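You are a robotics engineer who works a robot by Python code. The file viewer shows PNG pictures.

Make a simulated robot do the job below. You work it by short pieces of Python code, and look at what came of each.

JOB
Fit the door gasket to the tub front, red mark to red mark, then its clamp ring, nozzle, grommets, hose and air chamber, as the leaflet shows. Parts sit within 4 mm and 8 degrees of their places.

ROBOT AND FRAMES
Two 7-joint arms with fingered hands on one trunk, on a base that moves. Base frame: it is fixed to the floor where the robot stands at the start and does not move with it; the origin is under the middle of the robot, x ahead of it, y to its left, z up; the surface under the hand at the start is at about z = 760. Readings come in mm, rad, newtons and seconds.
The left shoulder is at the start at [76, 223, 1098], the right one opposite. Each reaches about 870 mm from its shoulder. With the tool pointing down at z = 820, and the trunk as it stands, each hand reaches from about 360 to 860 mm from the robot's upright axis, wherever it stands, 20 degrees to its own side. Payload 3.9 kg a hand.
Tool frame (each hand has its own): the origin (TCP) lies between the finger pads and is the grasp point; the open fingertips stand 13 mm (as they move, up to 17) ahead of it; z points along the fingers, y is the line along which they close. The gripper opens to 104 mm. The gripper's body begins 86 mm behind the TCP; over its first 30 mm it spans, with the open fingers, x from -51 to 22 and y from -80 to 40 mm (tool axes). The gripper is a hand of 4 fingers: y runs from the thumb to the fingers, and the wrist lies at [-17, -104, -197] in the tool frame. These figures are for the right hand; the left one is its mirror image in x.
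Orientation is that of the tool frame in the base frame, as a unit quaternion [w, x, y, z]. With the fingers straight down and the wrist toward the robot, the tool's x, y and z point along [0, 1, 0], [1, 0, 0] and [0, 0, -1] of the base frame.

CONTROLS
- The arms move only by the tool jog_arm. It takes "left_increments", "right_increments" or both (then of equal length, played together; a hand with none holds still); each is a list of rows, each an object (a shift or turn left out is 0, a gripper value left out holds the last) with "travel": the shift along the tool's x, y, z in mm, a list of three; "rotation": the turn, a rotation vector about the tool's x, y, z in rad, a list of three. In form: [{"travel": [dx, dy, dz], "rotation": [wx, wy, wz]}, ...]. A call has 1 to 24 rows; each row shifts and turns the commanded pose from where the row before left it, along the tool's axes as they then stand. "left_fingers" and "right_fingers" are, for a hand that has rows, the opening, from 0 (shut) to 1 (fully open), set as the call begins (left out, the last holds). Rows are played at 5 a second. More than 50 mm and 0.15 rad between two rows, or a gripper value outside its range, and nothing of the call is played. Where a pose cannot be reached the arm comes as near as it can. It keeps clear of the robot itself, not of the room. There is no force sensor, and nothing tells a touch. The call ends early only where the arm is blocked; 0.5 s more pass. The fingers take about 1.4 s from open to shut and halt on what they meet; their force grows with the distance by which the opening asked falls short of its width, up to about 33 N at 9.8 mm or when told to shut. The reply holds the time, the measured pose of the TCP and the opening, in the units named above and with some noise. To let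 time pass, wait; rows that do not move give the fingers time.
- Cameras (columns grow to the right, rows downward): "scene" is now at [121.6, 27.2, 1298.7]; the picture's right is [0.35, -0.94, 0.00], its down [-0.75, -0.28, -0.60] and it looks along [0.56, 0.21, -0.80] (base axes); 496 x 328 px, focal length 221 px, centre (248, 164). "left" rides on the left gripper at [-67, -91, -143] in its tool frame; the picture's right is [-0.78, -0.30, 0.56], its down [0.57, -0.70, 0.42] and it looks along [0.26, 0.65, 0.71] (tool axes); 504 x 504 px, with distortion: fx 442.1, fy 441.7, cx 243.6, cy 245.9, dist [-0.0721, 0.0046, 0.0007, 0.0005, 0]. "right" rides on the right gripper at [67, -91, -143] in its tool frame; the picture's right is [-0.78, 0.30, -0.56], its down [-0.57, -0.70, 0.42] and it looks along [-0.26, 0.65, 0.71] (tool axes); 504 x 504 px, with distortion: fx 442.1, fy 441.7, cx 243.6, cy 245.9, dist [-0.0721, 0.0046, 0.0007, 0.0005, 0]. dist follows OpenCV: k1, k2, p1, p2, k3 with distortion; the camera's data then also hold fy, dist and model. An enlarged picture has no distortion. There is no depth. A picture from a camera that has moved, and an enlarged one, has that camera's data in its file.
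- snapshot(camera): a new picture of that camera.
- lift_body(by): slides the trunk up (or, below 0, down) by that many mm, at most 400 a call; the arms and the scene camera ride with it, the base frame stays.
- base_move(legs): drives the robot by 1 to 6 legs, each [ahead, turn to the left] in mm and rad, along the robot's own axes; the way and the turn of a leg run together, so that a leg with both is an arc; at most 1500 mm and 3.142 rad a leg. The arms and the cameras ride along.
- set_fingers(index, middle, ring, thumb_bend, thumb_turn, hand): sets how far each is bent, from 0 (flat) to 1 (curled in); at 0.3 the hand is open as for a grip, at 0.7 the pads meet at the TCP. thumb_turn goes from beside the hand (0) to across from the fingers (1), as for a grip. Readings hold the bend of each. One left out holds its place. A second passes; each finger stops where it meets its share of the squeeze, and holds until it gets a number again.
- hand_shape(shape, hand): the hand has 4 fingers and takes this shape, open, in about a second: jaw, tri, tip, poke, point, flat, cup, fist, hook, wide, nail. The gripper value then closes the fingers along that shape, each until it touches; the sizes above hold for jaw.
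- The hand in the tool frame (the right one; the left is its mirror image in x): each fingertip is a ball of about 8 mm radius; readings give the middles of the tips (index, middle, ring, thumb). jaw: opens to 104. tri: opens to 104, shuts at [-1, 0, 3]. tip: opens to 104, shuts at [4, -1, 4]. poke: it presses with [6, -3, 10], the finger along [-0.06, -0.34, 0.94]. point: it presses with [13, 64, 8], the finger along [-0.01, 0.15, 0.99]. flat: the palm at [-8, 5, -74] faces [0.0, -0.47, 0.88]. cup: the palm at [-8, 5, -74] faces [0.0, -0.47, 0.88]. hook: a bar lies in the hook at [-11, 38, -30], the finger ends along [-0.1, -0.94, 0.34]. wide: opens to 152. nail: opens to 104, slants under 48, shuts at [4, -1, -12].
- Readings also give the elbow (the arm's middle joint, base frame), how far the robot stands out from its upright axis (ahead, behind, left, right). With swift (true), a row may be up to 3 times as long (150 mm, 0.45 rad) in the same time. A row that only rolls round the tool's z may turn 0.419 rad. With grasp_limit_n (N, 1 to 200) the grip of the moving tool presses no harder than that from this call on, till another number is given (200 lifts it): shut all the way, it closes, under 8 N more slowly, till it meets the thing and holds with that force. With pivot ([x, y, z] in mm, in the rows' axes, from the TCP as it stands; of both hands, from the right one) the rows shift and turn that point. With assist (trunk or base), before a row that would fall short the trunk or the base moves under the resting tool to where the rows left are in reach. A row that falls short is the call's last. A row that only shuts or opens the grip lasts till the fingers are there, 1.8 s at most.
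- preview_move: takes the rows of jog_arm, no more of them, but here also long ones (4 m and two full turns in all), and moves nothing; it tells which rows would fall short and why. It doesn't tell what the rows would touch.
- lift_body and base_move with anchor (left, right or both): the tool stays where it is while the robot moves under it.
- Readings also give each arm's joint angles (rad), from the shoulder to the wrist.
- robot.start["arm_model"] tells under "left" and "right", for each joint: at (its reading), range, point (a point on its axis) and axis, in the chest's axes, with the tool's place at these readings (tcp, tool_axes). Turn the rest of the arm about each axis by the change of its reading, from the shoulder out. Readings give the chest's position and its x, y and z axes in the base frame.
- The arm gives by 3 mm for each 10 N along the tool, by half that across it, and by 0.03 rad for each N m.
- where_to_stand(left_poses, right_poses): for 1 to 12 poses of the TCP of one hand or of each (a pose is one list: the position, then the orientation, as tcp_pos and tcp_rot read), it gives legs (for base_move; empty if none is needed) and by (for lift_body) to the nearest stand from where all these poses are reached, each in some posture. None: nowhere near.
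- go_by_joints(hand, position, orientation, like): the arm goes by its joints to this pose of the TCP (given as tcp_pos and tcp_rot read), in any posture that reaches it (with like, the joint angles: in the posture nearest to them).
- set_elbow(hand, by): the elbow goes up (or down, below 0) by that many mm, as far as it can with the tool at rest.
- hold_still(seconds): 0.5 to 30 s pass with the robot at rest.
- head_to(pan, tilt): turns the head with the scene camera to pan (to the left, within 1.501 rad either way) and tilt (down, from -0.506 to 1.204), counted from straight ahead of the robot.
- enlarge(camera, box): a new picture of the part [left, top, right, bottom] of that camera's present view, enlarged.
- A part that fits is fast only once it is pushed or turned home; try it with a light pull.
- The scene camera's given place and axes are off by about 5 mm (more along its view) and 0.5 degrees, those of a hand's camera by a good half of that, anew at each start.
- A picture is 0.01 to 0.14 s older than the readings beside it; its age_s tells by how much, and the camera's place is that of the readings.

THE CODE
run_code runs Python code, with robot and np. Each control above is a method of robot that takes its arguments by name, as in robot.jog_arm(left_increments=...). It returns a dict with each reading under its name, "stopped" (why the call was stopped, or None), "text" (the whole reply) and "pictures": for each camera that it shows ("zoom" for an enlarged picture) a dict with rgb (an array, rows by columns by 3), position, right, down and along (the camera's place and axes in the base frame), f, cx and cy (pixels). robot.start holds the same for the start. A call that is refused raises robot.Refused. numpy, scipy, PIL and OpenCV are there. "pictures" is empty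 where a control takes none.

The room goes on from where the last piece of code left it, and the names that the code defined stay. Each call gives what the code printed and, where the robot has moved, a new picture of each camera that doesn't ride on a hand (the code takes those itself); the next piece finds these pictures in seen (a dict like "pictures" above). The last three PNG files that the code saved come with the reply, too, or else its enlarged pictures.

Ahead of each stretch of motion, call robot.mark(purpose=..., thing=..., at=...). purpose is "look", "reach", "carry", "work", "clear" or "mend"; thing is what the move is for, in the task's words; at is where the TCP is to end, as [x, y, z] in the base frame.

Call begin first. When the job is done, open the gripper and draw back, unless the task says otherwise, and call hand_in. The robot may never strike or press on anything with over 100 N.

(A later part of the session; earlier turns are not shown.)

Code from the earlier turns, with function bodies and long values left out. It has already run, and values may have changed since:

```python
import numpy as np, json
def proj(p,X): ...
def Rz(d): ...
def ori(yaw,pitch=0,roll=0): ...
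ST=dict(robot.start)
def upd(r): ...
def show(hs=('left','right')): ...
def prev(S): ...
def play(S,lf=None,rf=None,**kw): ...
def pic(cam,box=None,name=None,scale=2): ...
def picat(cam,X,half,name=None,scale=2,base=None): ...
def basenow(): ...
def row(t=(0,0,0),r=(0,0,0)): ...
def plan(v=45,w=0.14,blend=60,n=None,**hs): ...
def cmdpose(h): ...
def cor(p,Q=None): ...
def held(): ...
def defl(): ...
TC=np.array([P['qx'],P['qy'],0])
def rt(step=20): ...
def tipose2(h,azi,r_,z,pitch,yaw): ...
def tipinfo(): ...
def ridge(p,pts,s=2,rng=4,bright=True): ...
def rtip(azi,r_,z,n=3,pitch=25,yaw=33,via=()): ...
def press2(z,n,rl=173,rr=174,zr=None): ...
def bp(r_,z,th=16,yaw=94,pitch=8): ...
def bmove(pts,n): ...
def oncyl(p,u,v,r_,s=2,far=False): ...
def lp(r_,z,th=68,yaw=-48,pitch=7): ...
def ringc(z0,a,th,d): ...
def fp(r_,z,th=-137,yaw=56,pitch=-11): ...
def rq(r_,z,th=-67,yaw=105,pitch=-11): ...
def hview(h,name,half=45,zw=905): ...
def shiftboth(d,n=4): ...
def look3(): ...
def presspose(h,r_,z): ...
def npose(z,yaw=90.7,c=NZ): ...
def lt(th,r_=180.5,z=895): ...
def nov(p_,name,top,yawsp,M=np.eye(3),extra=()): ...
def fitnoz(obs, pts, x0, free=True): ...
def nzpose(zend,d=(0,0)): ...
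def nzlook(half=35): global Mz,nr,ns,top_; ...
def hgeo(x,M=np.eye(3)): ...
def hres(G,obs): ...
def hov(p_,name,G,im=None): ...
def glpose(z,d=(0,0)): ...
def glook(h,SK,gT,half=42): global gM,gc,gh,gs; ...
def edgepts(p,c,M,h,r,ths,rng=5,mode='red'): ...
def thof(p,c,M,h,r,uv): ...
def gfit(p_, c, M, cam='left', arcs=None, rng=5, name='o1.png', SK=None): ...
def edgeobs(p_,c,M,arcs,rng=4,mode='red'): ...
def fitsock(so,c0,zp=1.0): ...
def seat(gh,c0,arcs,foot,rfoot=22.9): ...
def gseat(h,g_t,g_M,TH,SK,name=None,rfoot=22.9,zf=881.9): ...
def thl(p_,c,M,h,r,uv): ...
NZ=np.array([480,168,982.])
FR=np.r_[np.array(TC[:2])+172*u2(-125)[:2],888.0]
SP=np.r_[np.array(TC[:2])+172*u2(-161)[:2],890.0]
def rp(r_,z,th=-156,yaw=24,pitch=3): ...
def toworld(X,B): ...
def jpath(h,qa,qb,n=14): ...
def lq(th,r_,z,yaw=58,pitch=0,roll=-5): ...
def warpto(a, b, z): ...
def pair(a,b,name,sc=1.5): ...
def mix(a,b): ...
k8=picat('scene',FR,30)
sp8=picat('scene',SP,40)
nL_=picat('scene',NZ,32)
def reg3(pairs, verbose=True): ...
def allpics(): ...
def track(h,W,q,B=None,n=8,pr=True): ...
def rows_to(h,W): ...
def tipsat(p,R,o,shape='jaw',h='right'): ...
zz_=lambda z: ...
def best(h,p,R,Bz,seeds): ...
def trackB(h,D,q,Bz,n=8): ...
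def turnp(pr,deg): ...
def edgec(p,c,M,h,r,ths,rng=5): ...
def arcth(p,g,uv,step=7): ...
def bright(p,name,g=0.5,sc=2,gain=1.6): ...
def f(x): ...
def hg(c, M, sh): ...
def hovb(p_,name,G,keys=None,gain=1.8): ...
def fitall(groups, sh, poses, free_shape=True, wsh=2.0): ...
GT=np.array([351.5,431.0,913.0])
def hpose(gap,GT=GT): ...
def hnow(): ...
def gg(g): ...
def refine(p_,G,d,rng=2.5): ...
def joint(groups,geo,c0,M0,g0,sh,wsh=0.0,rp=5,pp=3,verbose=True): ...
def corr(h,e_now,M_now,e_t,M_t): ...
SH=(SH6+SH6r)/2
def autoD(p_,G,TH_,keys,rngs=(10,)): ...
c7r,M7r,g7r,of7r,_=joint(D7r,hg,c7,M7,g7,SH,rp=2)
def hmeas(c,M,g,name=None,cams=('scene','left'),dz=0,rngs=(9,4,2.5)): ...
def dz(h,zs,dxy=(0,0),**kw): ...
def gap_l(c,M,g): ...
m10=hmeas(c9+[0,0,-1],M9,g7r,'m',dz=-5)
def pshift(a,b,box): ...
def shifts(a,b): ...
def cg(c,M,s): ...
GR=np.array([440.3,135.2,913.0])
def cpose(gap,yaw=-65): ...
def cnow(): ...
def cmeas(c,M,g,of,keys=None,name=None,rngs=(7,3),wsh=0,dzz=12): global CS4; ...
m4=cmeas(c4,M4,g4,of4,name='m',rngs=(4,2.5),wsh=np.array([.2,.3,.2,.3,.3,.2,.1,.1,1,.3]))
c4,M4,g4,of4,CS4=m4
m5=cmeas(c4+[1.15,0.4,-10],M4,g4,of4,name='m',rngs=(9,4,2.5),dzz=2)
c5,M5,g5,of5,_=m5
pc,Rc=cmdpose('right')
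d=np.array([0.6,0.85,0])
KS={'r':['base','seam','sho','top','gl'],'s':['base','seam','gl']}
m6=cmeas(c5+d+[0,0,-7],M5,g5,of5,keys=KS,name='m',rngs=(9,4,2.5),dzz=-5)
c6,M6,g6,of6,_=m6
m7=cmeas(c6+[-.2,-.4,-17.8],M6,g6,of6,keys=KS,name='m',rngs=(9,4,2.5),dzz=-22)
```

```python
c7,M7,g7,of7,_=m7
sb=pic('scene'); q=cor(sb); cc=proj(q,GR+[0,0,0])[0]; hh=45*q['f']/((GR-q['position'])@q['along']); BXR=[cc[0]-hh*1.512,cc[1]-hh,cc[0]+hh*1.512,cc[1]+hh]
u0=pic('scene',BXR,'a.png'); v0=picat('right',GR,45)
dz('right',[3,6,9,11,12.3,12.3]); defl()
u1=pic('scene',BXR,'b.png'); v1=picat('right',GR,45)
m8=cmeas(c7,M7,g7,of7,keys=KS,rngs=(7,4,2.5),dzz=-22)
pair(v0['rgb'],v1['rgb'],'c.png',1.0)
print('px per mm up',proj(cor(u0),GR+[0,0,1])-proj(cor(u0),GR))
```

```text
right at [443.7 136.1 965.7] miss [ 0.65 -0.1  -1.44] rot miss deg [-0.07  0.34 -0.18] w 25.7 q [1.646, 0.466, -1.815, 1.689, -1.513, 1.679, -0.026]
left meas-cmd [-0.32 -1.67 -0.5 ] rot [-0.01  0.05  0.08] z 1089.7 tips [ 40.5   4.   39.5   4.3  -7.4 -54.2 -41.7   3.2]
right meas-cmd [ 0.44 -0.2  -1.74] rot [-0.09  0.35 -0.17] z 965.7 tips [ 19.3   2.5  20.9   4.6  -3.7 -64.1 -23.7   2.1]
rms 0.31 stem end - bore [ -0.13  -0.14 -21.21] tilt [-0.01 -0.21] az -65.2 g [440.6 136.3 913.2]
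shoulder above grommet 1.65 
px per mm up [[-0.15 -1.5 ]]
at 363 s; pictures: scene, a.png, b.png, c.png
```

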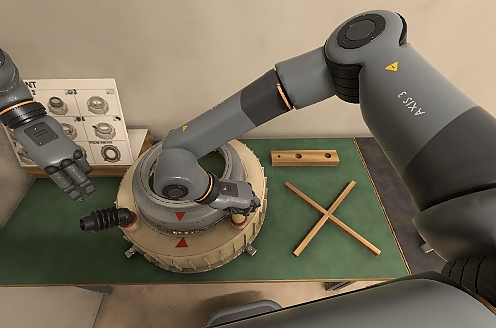

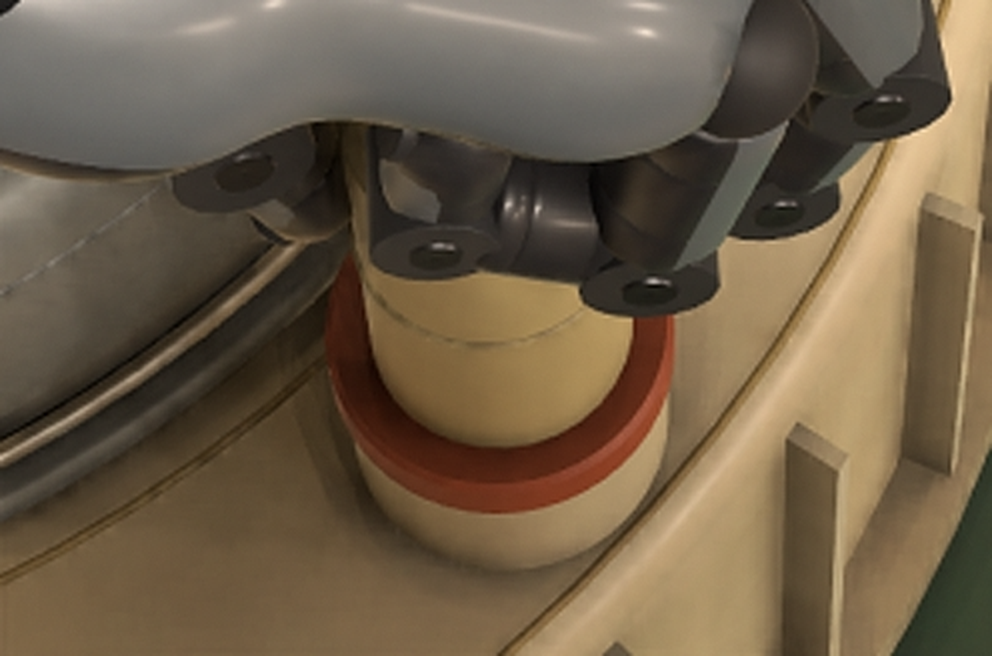

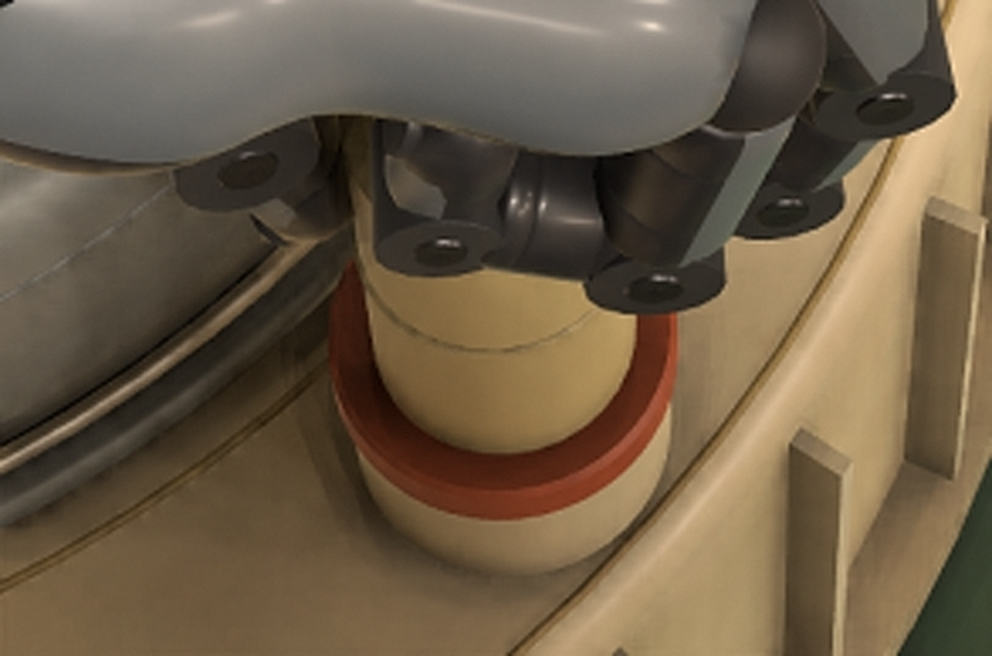

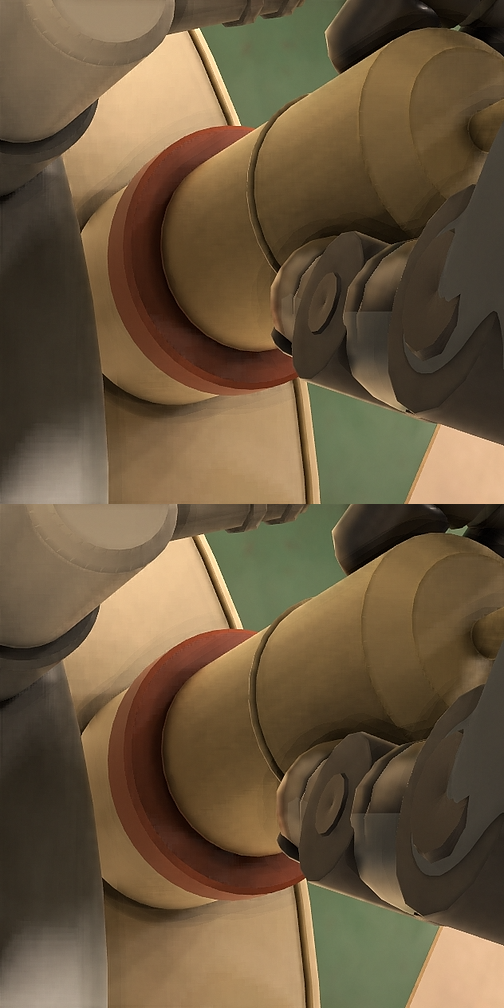

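```python
def shiftsR(a,b):
    t=pshift(a,b,(380,530,760,640))
    print('tub',t.round(2),{k:(pshift(a,b,bx)-t).round(2) for k,bx in dict(chamber=(420,410,600,462),seam=(400,322,580,360),grom=(400,480,620,525),hand=(400,100,700,200)).items()})
shiftsR(u0,u1)
```

```text
tub [1.26 3.14] {'chamber': array([0.24, 0.14], dtype=float32), 'seam': array([ 1.87, 13.88], dtype=float32), 'grom': array([-0.09,  0.15], dtype=float32), 'hand': array([ 1.49, -5.95], dtype=float32)}
at 363 s; pictures: none, as the robot has not moved
```

```python
robot.mark(purpose='clear',thing='air chamber',at=[500.,-40.,1090.])
dz('right',[-1.8,-3.2])
r=upd(robot.jog_arm(right_increments=[row()],right_fingers=0.55)); print(np.array(ST['right_fingertips']))
u2_=pic('scene',BXR,'a.png'); shiftsR(u0,u2_)
pc,Rc=cmdpose('right')
W=[(pc+[0,0,85],Rc),(np.array([500,-60,1090.]),ori(-45))]
q=trackB('right',[cmdpose('right')]+W,np.array(ST['right_joint angles']),basenow())
S=plan(right=W,v=32,blend=30); prev(S); print(np.array([s[0] for s in S['right']]).round(0).tolist())
```

```text
right at [443.6 136.1 965.3] miss [ 0.34 -0.2   1.06] rot miss deg [-0.06  0.23 -0.17] w 25.8 q [1.646, 0.464, -1.815, 1.688, -1.515, 1.679, -0.024]
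[[ 10.2  35.8   3.4]
 [-10.7  36.    3.9]
 [-29.5  -7.7 -54.4]
 [ -0.3 -37.3   2.3]]
tub [1.41 3.23] {'chamber': array([0.22, 0.24], dtype=float32), 'seam': array([0.87, 0.65], dtype=float32), 'grom': array([0.02, 0.22], dtype=float32), 'hand': array([11.91, -4.83], dtype=float32)}
   [ 443.  136. 1049.] -65 0.42 [ 2.    0.53 -1.94  1.8  -1.22  1.59 -0.1 ] elbow [ 503.  -33. 1439.] wrist [ 384.  224. 1245.]
   [ 500.  -60. 1090.] -45 0.04 [ 1.92  1.48 -1.9   2.47 -1.76  1.71 -0.58] elbow [ 490. -298. 1433.] wrist [ 414.    2. 1287.]
  min 0.04
12 rows: every row is in reach
right fingertips at the last pose, as now bent (base frame): [[533.0, -78.0, 1087.0], [518.0, -93.0, 1087.0], [474.0, -76.0, 1145.0], [473.0, -33.0, 1088.0]]
[[443.0, 136.0, 964.0], [443.0, 136.0, 970.0], [443.0, 136.0, 987.0], [443.0, 136.0, 1017.0], [446.0, 128.0, 1044.0], [453.0, 102.0, 1056.0], [461.0, 74.0, 1062.0], [469.0, 46.0, 1068.0], [477.0, 18.0, 1074.0], [485.0, -10.0, 1079.0], [494.0, -38.0, 1085.0], [498.0, -54.0, 1089.0], [500.0, -60.0, 1090.0]]
at 365 s; pictures: scene, a.png
```

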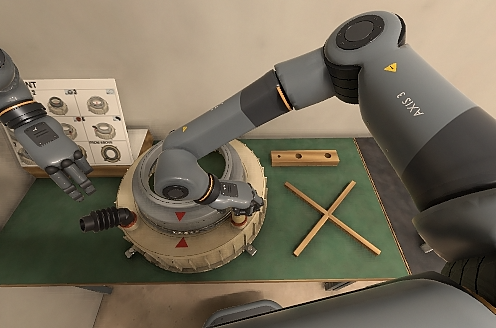

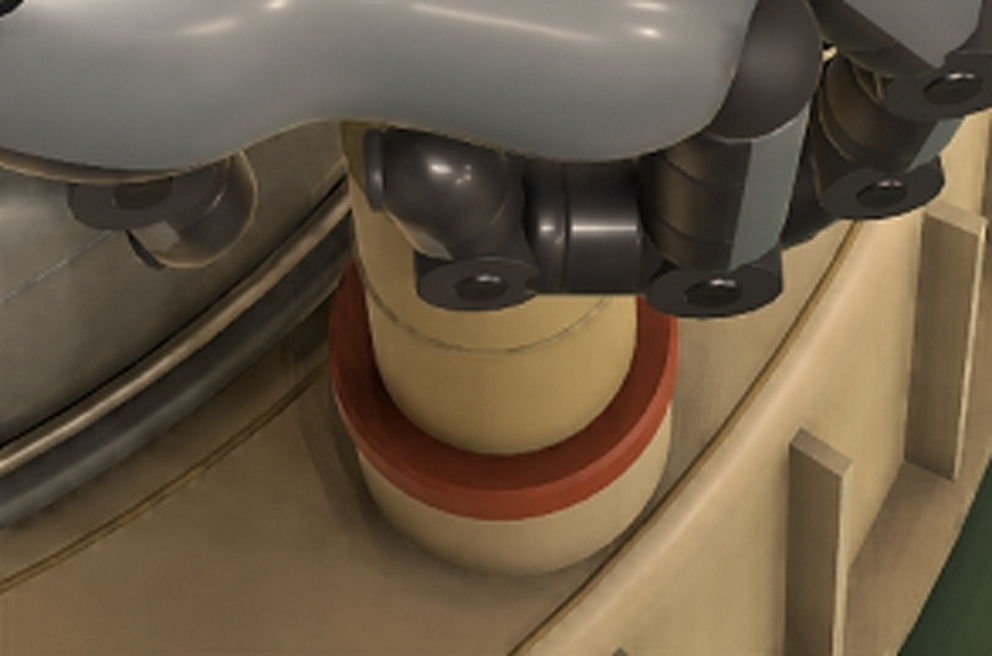

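```python
W=[(pc+[0,0,88],Rc),(np.array([570,-50,1052.]),ori(-40))]
robot.mark(purpose='clear',thing='air chamber',at=[570.,-50.,1052.])
S=plan(right=W,v=32,blend=30); prev(S); play(S); show()
F0=picat('scene',np.r_[TC[:2],910],300,'a.png')
n8=picat('scene',FR,30); nsp=picat('scene',SP,40); nn=picat('scene',NZ,32)
pair(mix(warpto(k8,n8,881),n8['rgb']),n8['rgb'],'b.png')
pair(mix(warpto(sp8,nsp,881),nsp['rgb']),nsp['rgb'],'c.png')
```

```text
12 rows: every row is in reach
right fingertips at the last pose, as now bent (base frame): [[604.0, -65.0, 1049.0], [591.0, -82.0, 1049.0], [546.0, -68.0, 1107.0], [541.0, -26.0, 1050.0]]
right at [ 571.7  -50.2 1052.8] miss [ 1.7 -0.2  0.8] rot miss deg [-0.26  0.01 -0.05] w 56.9 q [1.89, 1.426, -2.021, 2.278, -1.913, 1.543, -0.768]
left [ 345.1  468.3 1089.4] ypr [-109.94   -0.02   -6.05] w 65.4 q [0.88, 1.36, -0.752, 1.806, 2.185, -1.847, -1.623] elbow [64.1, 524.4, 1293.9]
right [ 571.7  -50.2 1052.8] ypr [-40.05  -0.16  -0.2 ] w 56.9 q [1.89, 1.426, -2.021, 2.278, -1.913, 1.543, -0.768] elbow [498.8, -284.8, 1426.5]
base [88.8, -2.9, 0.471] chest [87.4, -1.7, 1294.0] t 367.9
at 368 s; pictures: scene, a.png, b.png, c.png
```

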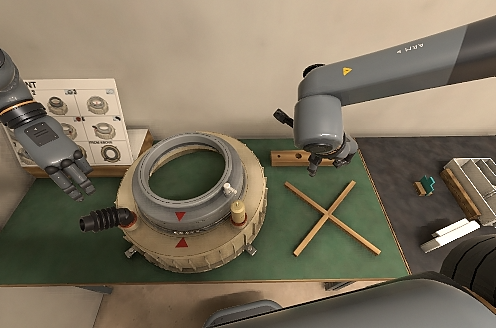

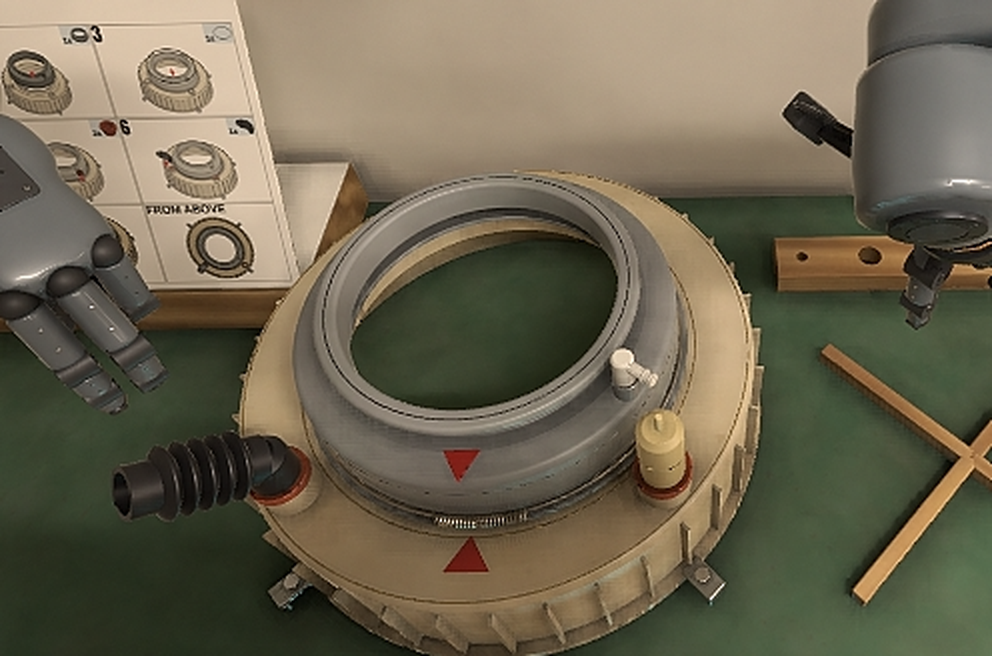

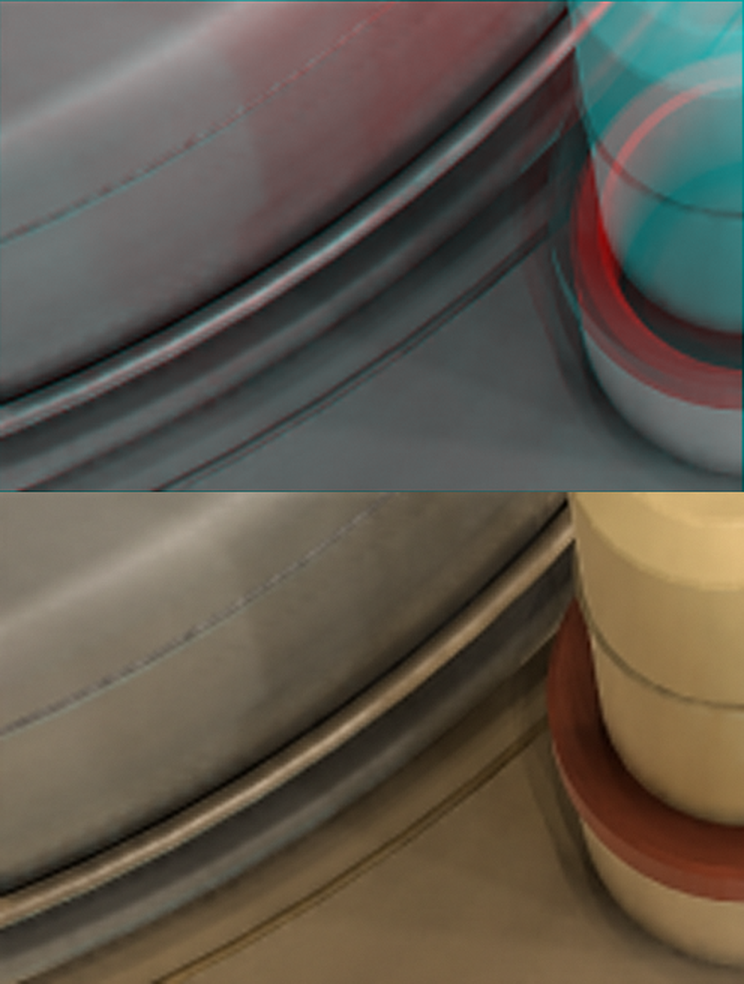

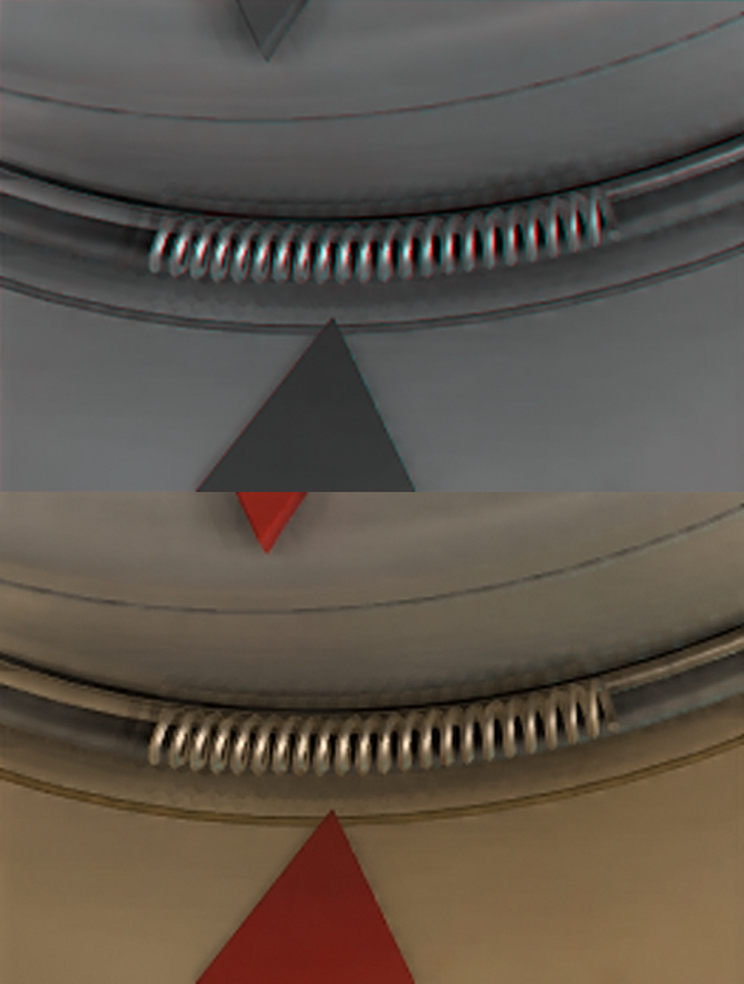

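```python
pair(mix(warpto(nL_,nn,960),nn['rgb']),nn['rgb'],'a.png')
hp=picat('scene',GT+[-25,18,30],62)
Gx={**hg(m10[0]+of7r[2],Rz(148.7),SH),**gg(m10[2]+of7r[2])}; hovb(hp,'b.png',Gx,gain=1.5)
lfz=pic('scene',[97,143,124,166],'c.png')
```

```text
at 368 s; pictures: a.png, b.png, c.png
```

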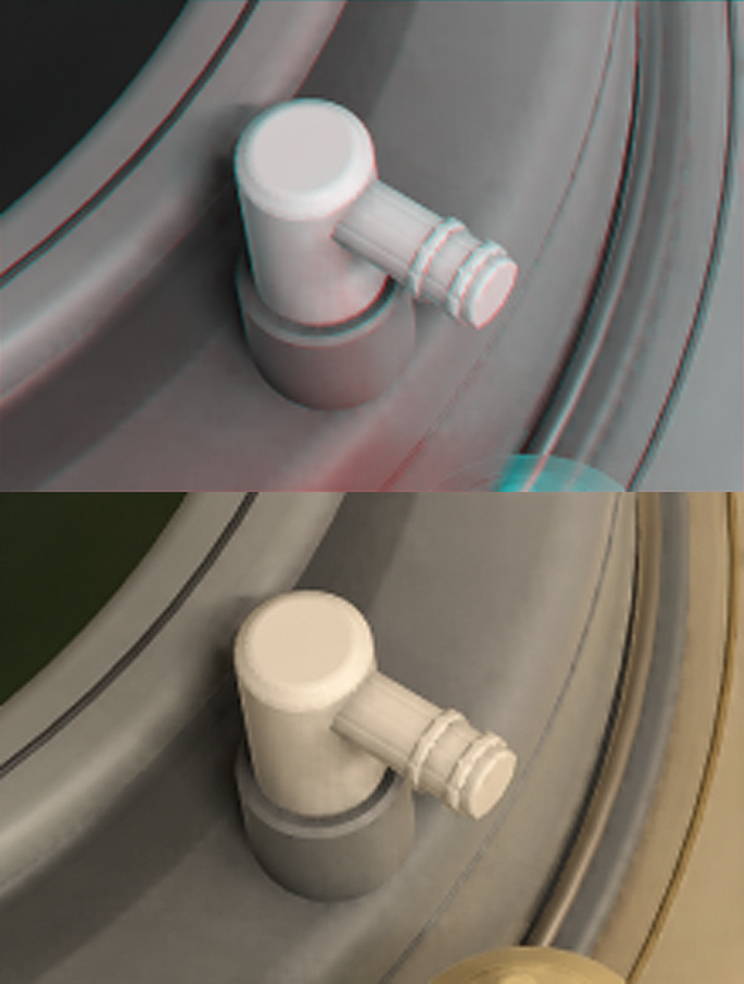

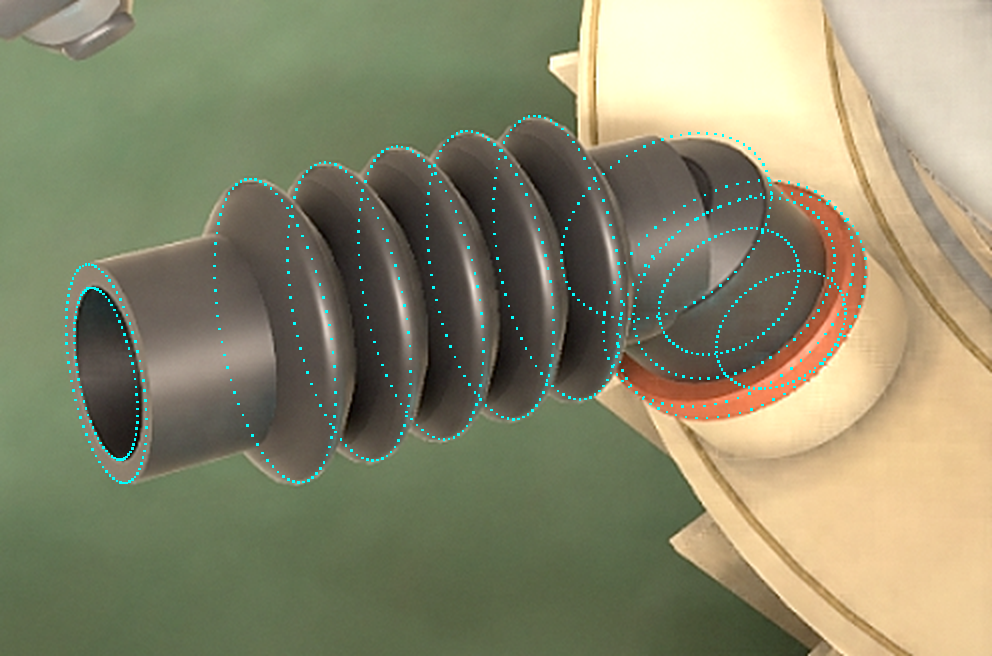

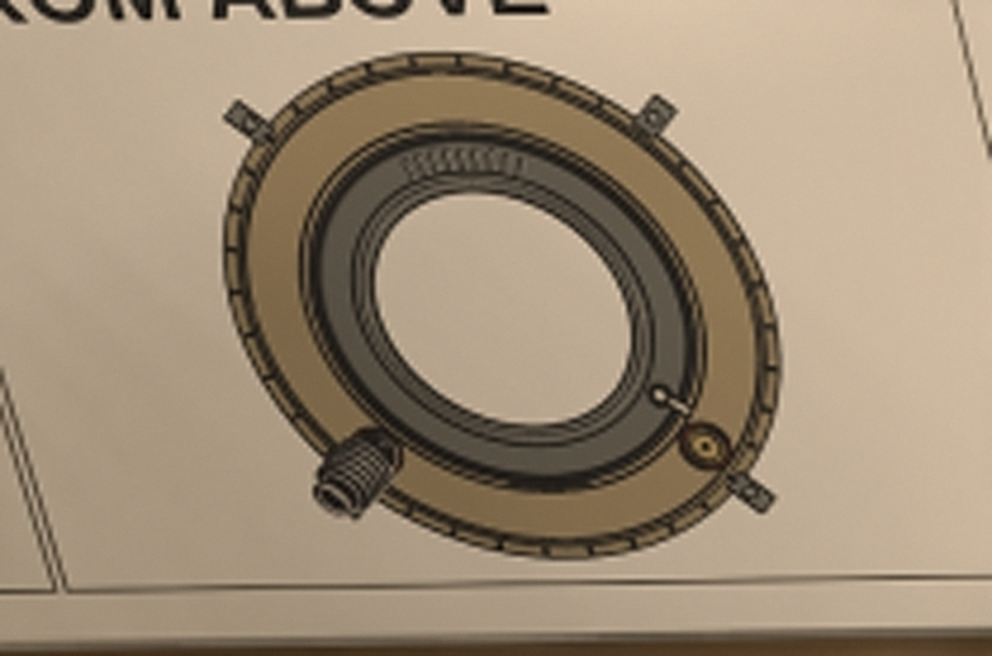

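Request:
hand_in()

```text
Handed in.
```

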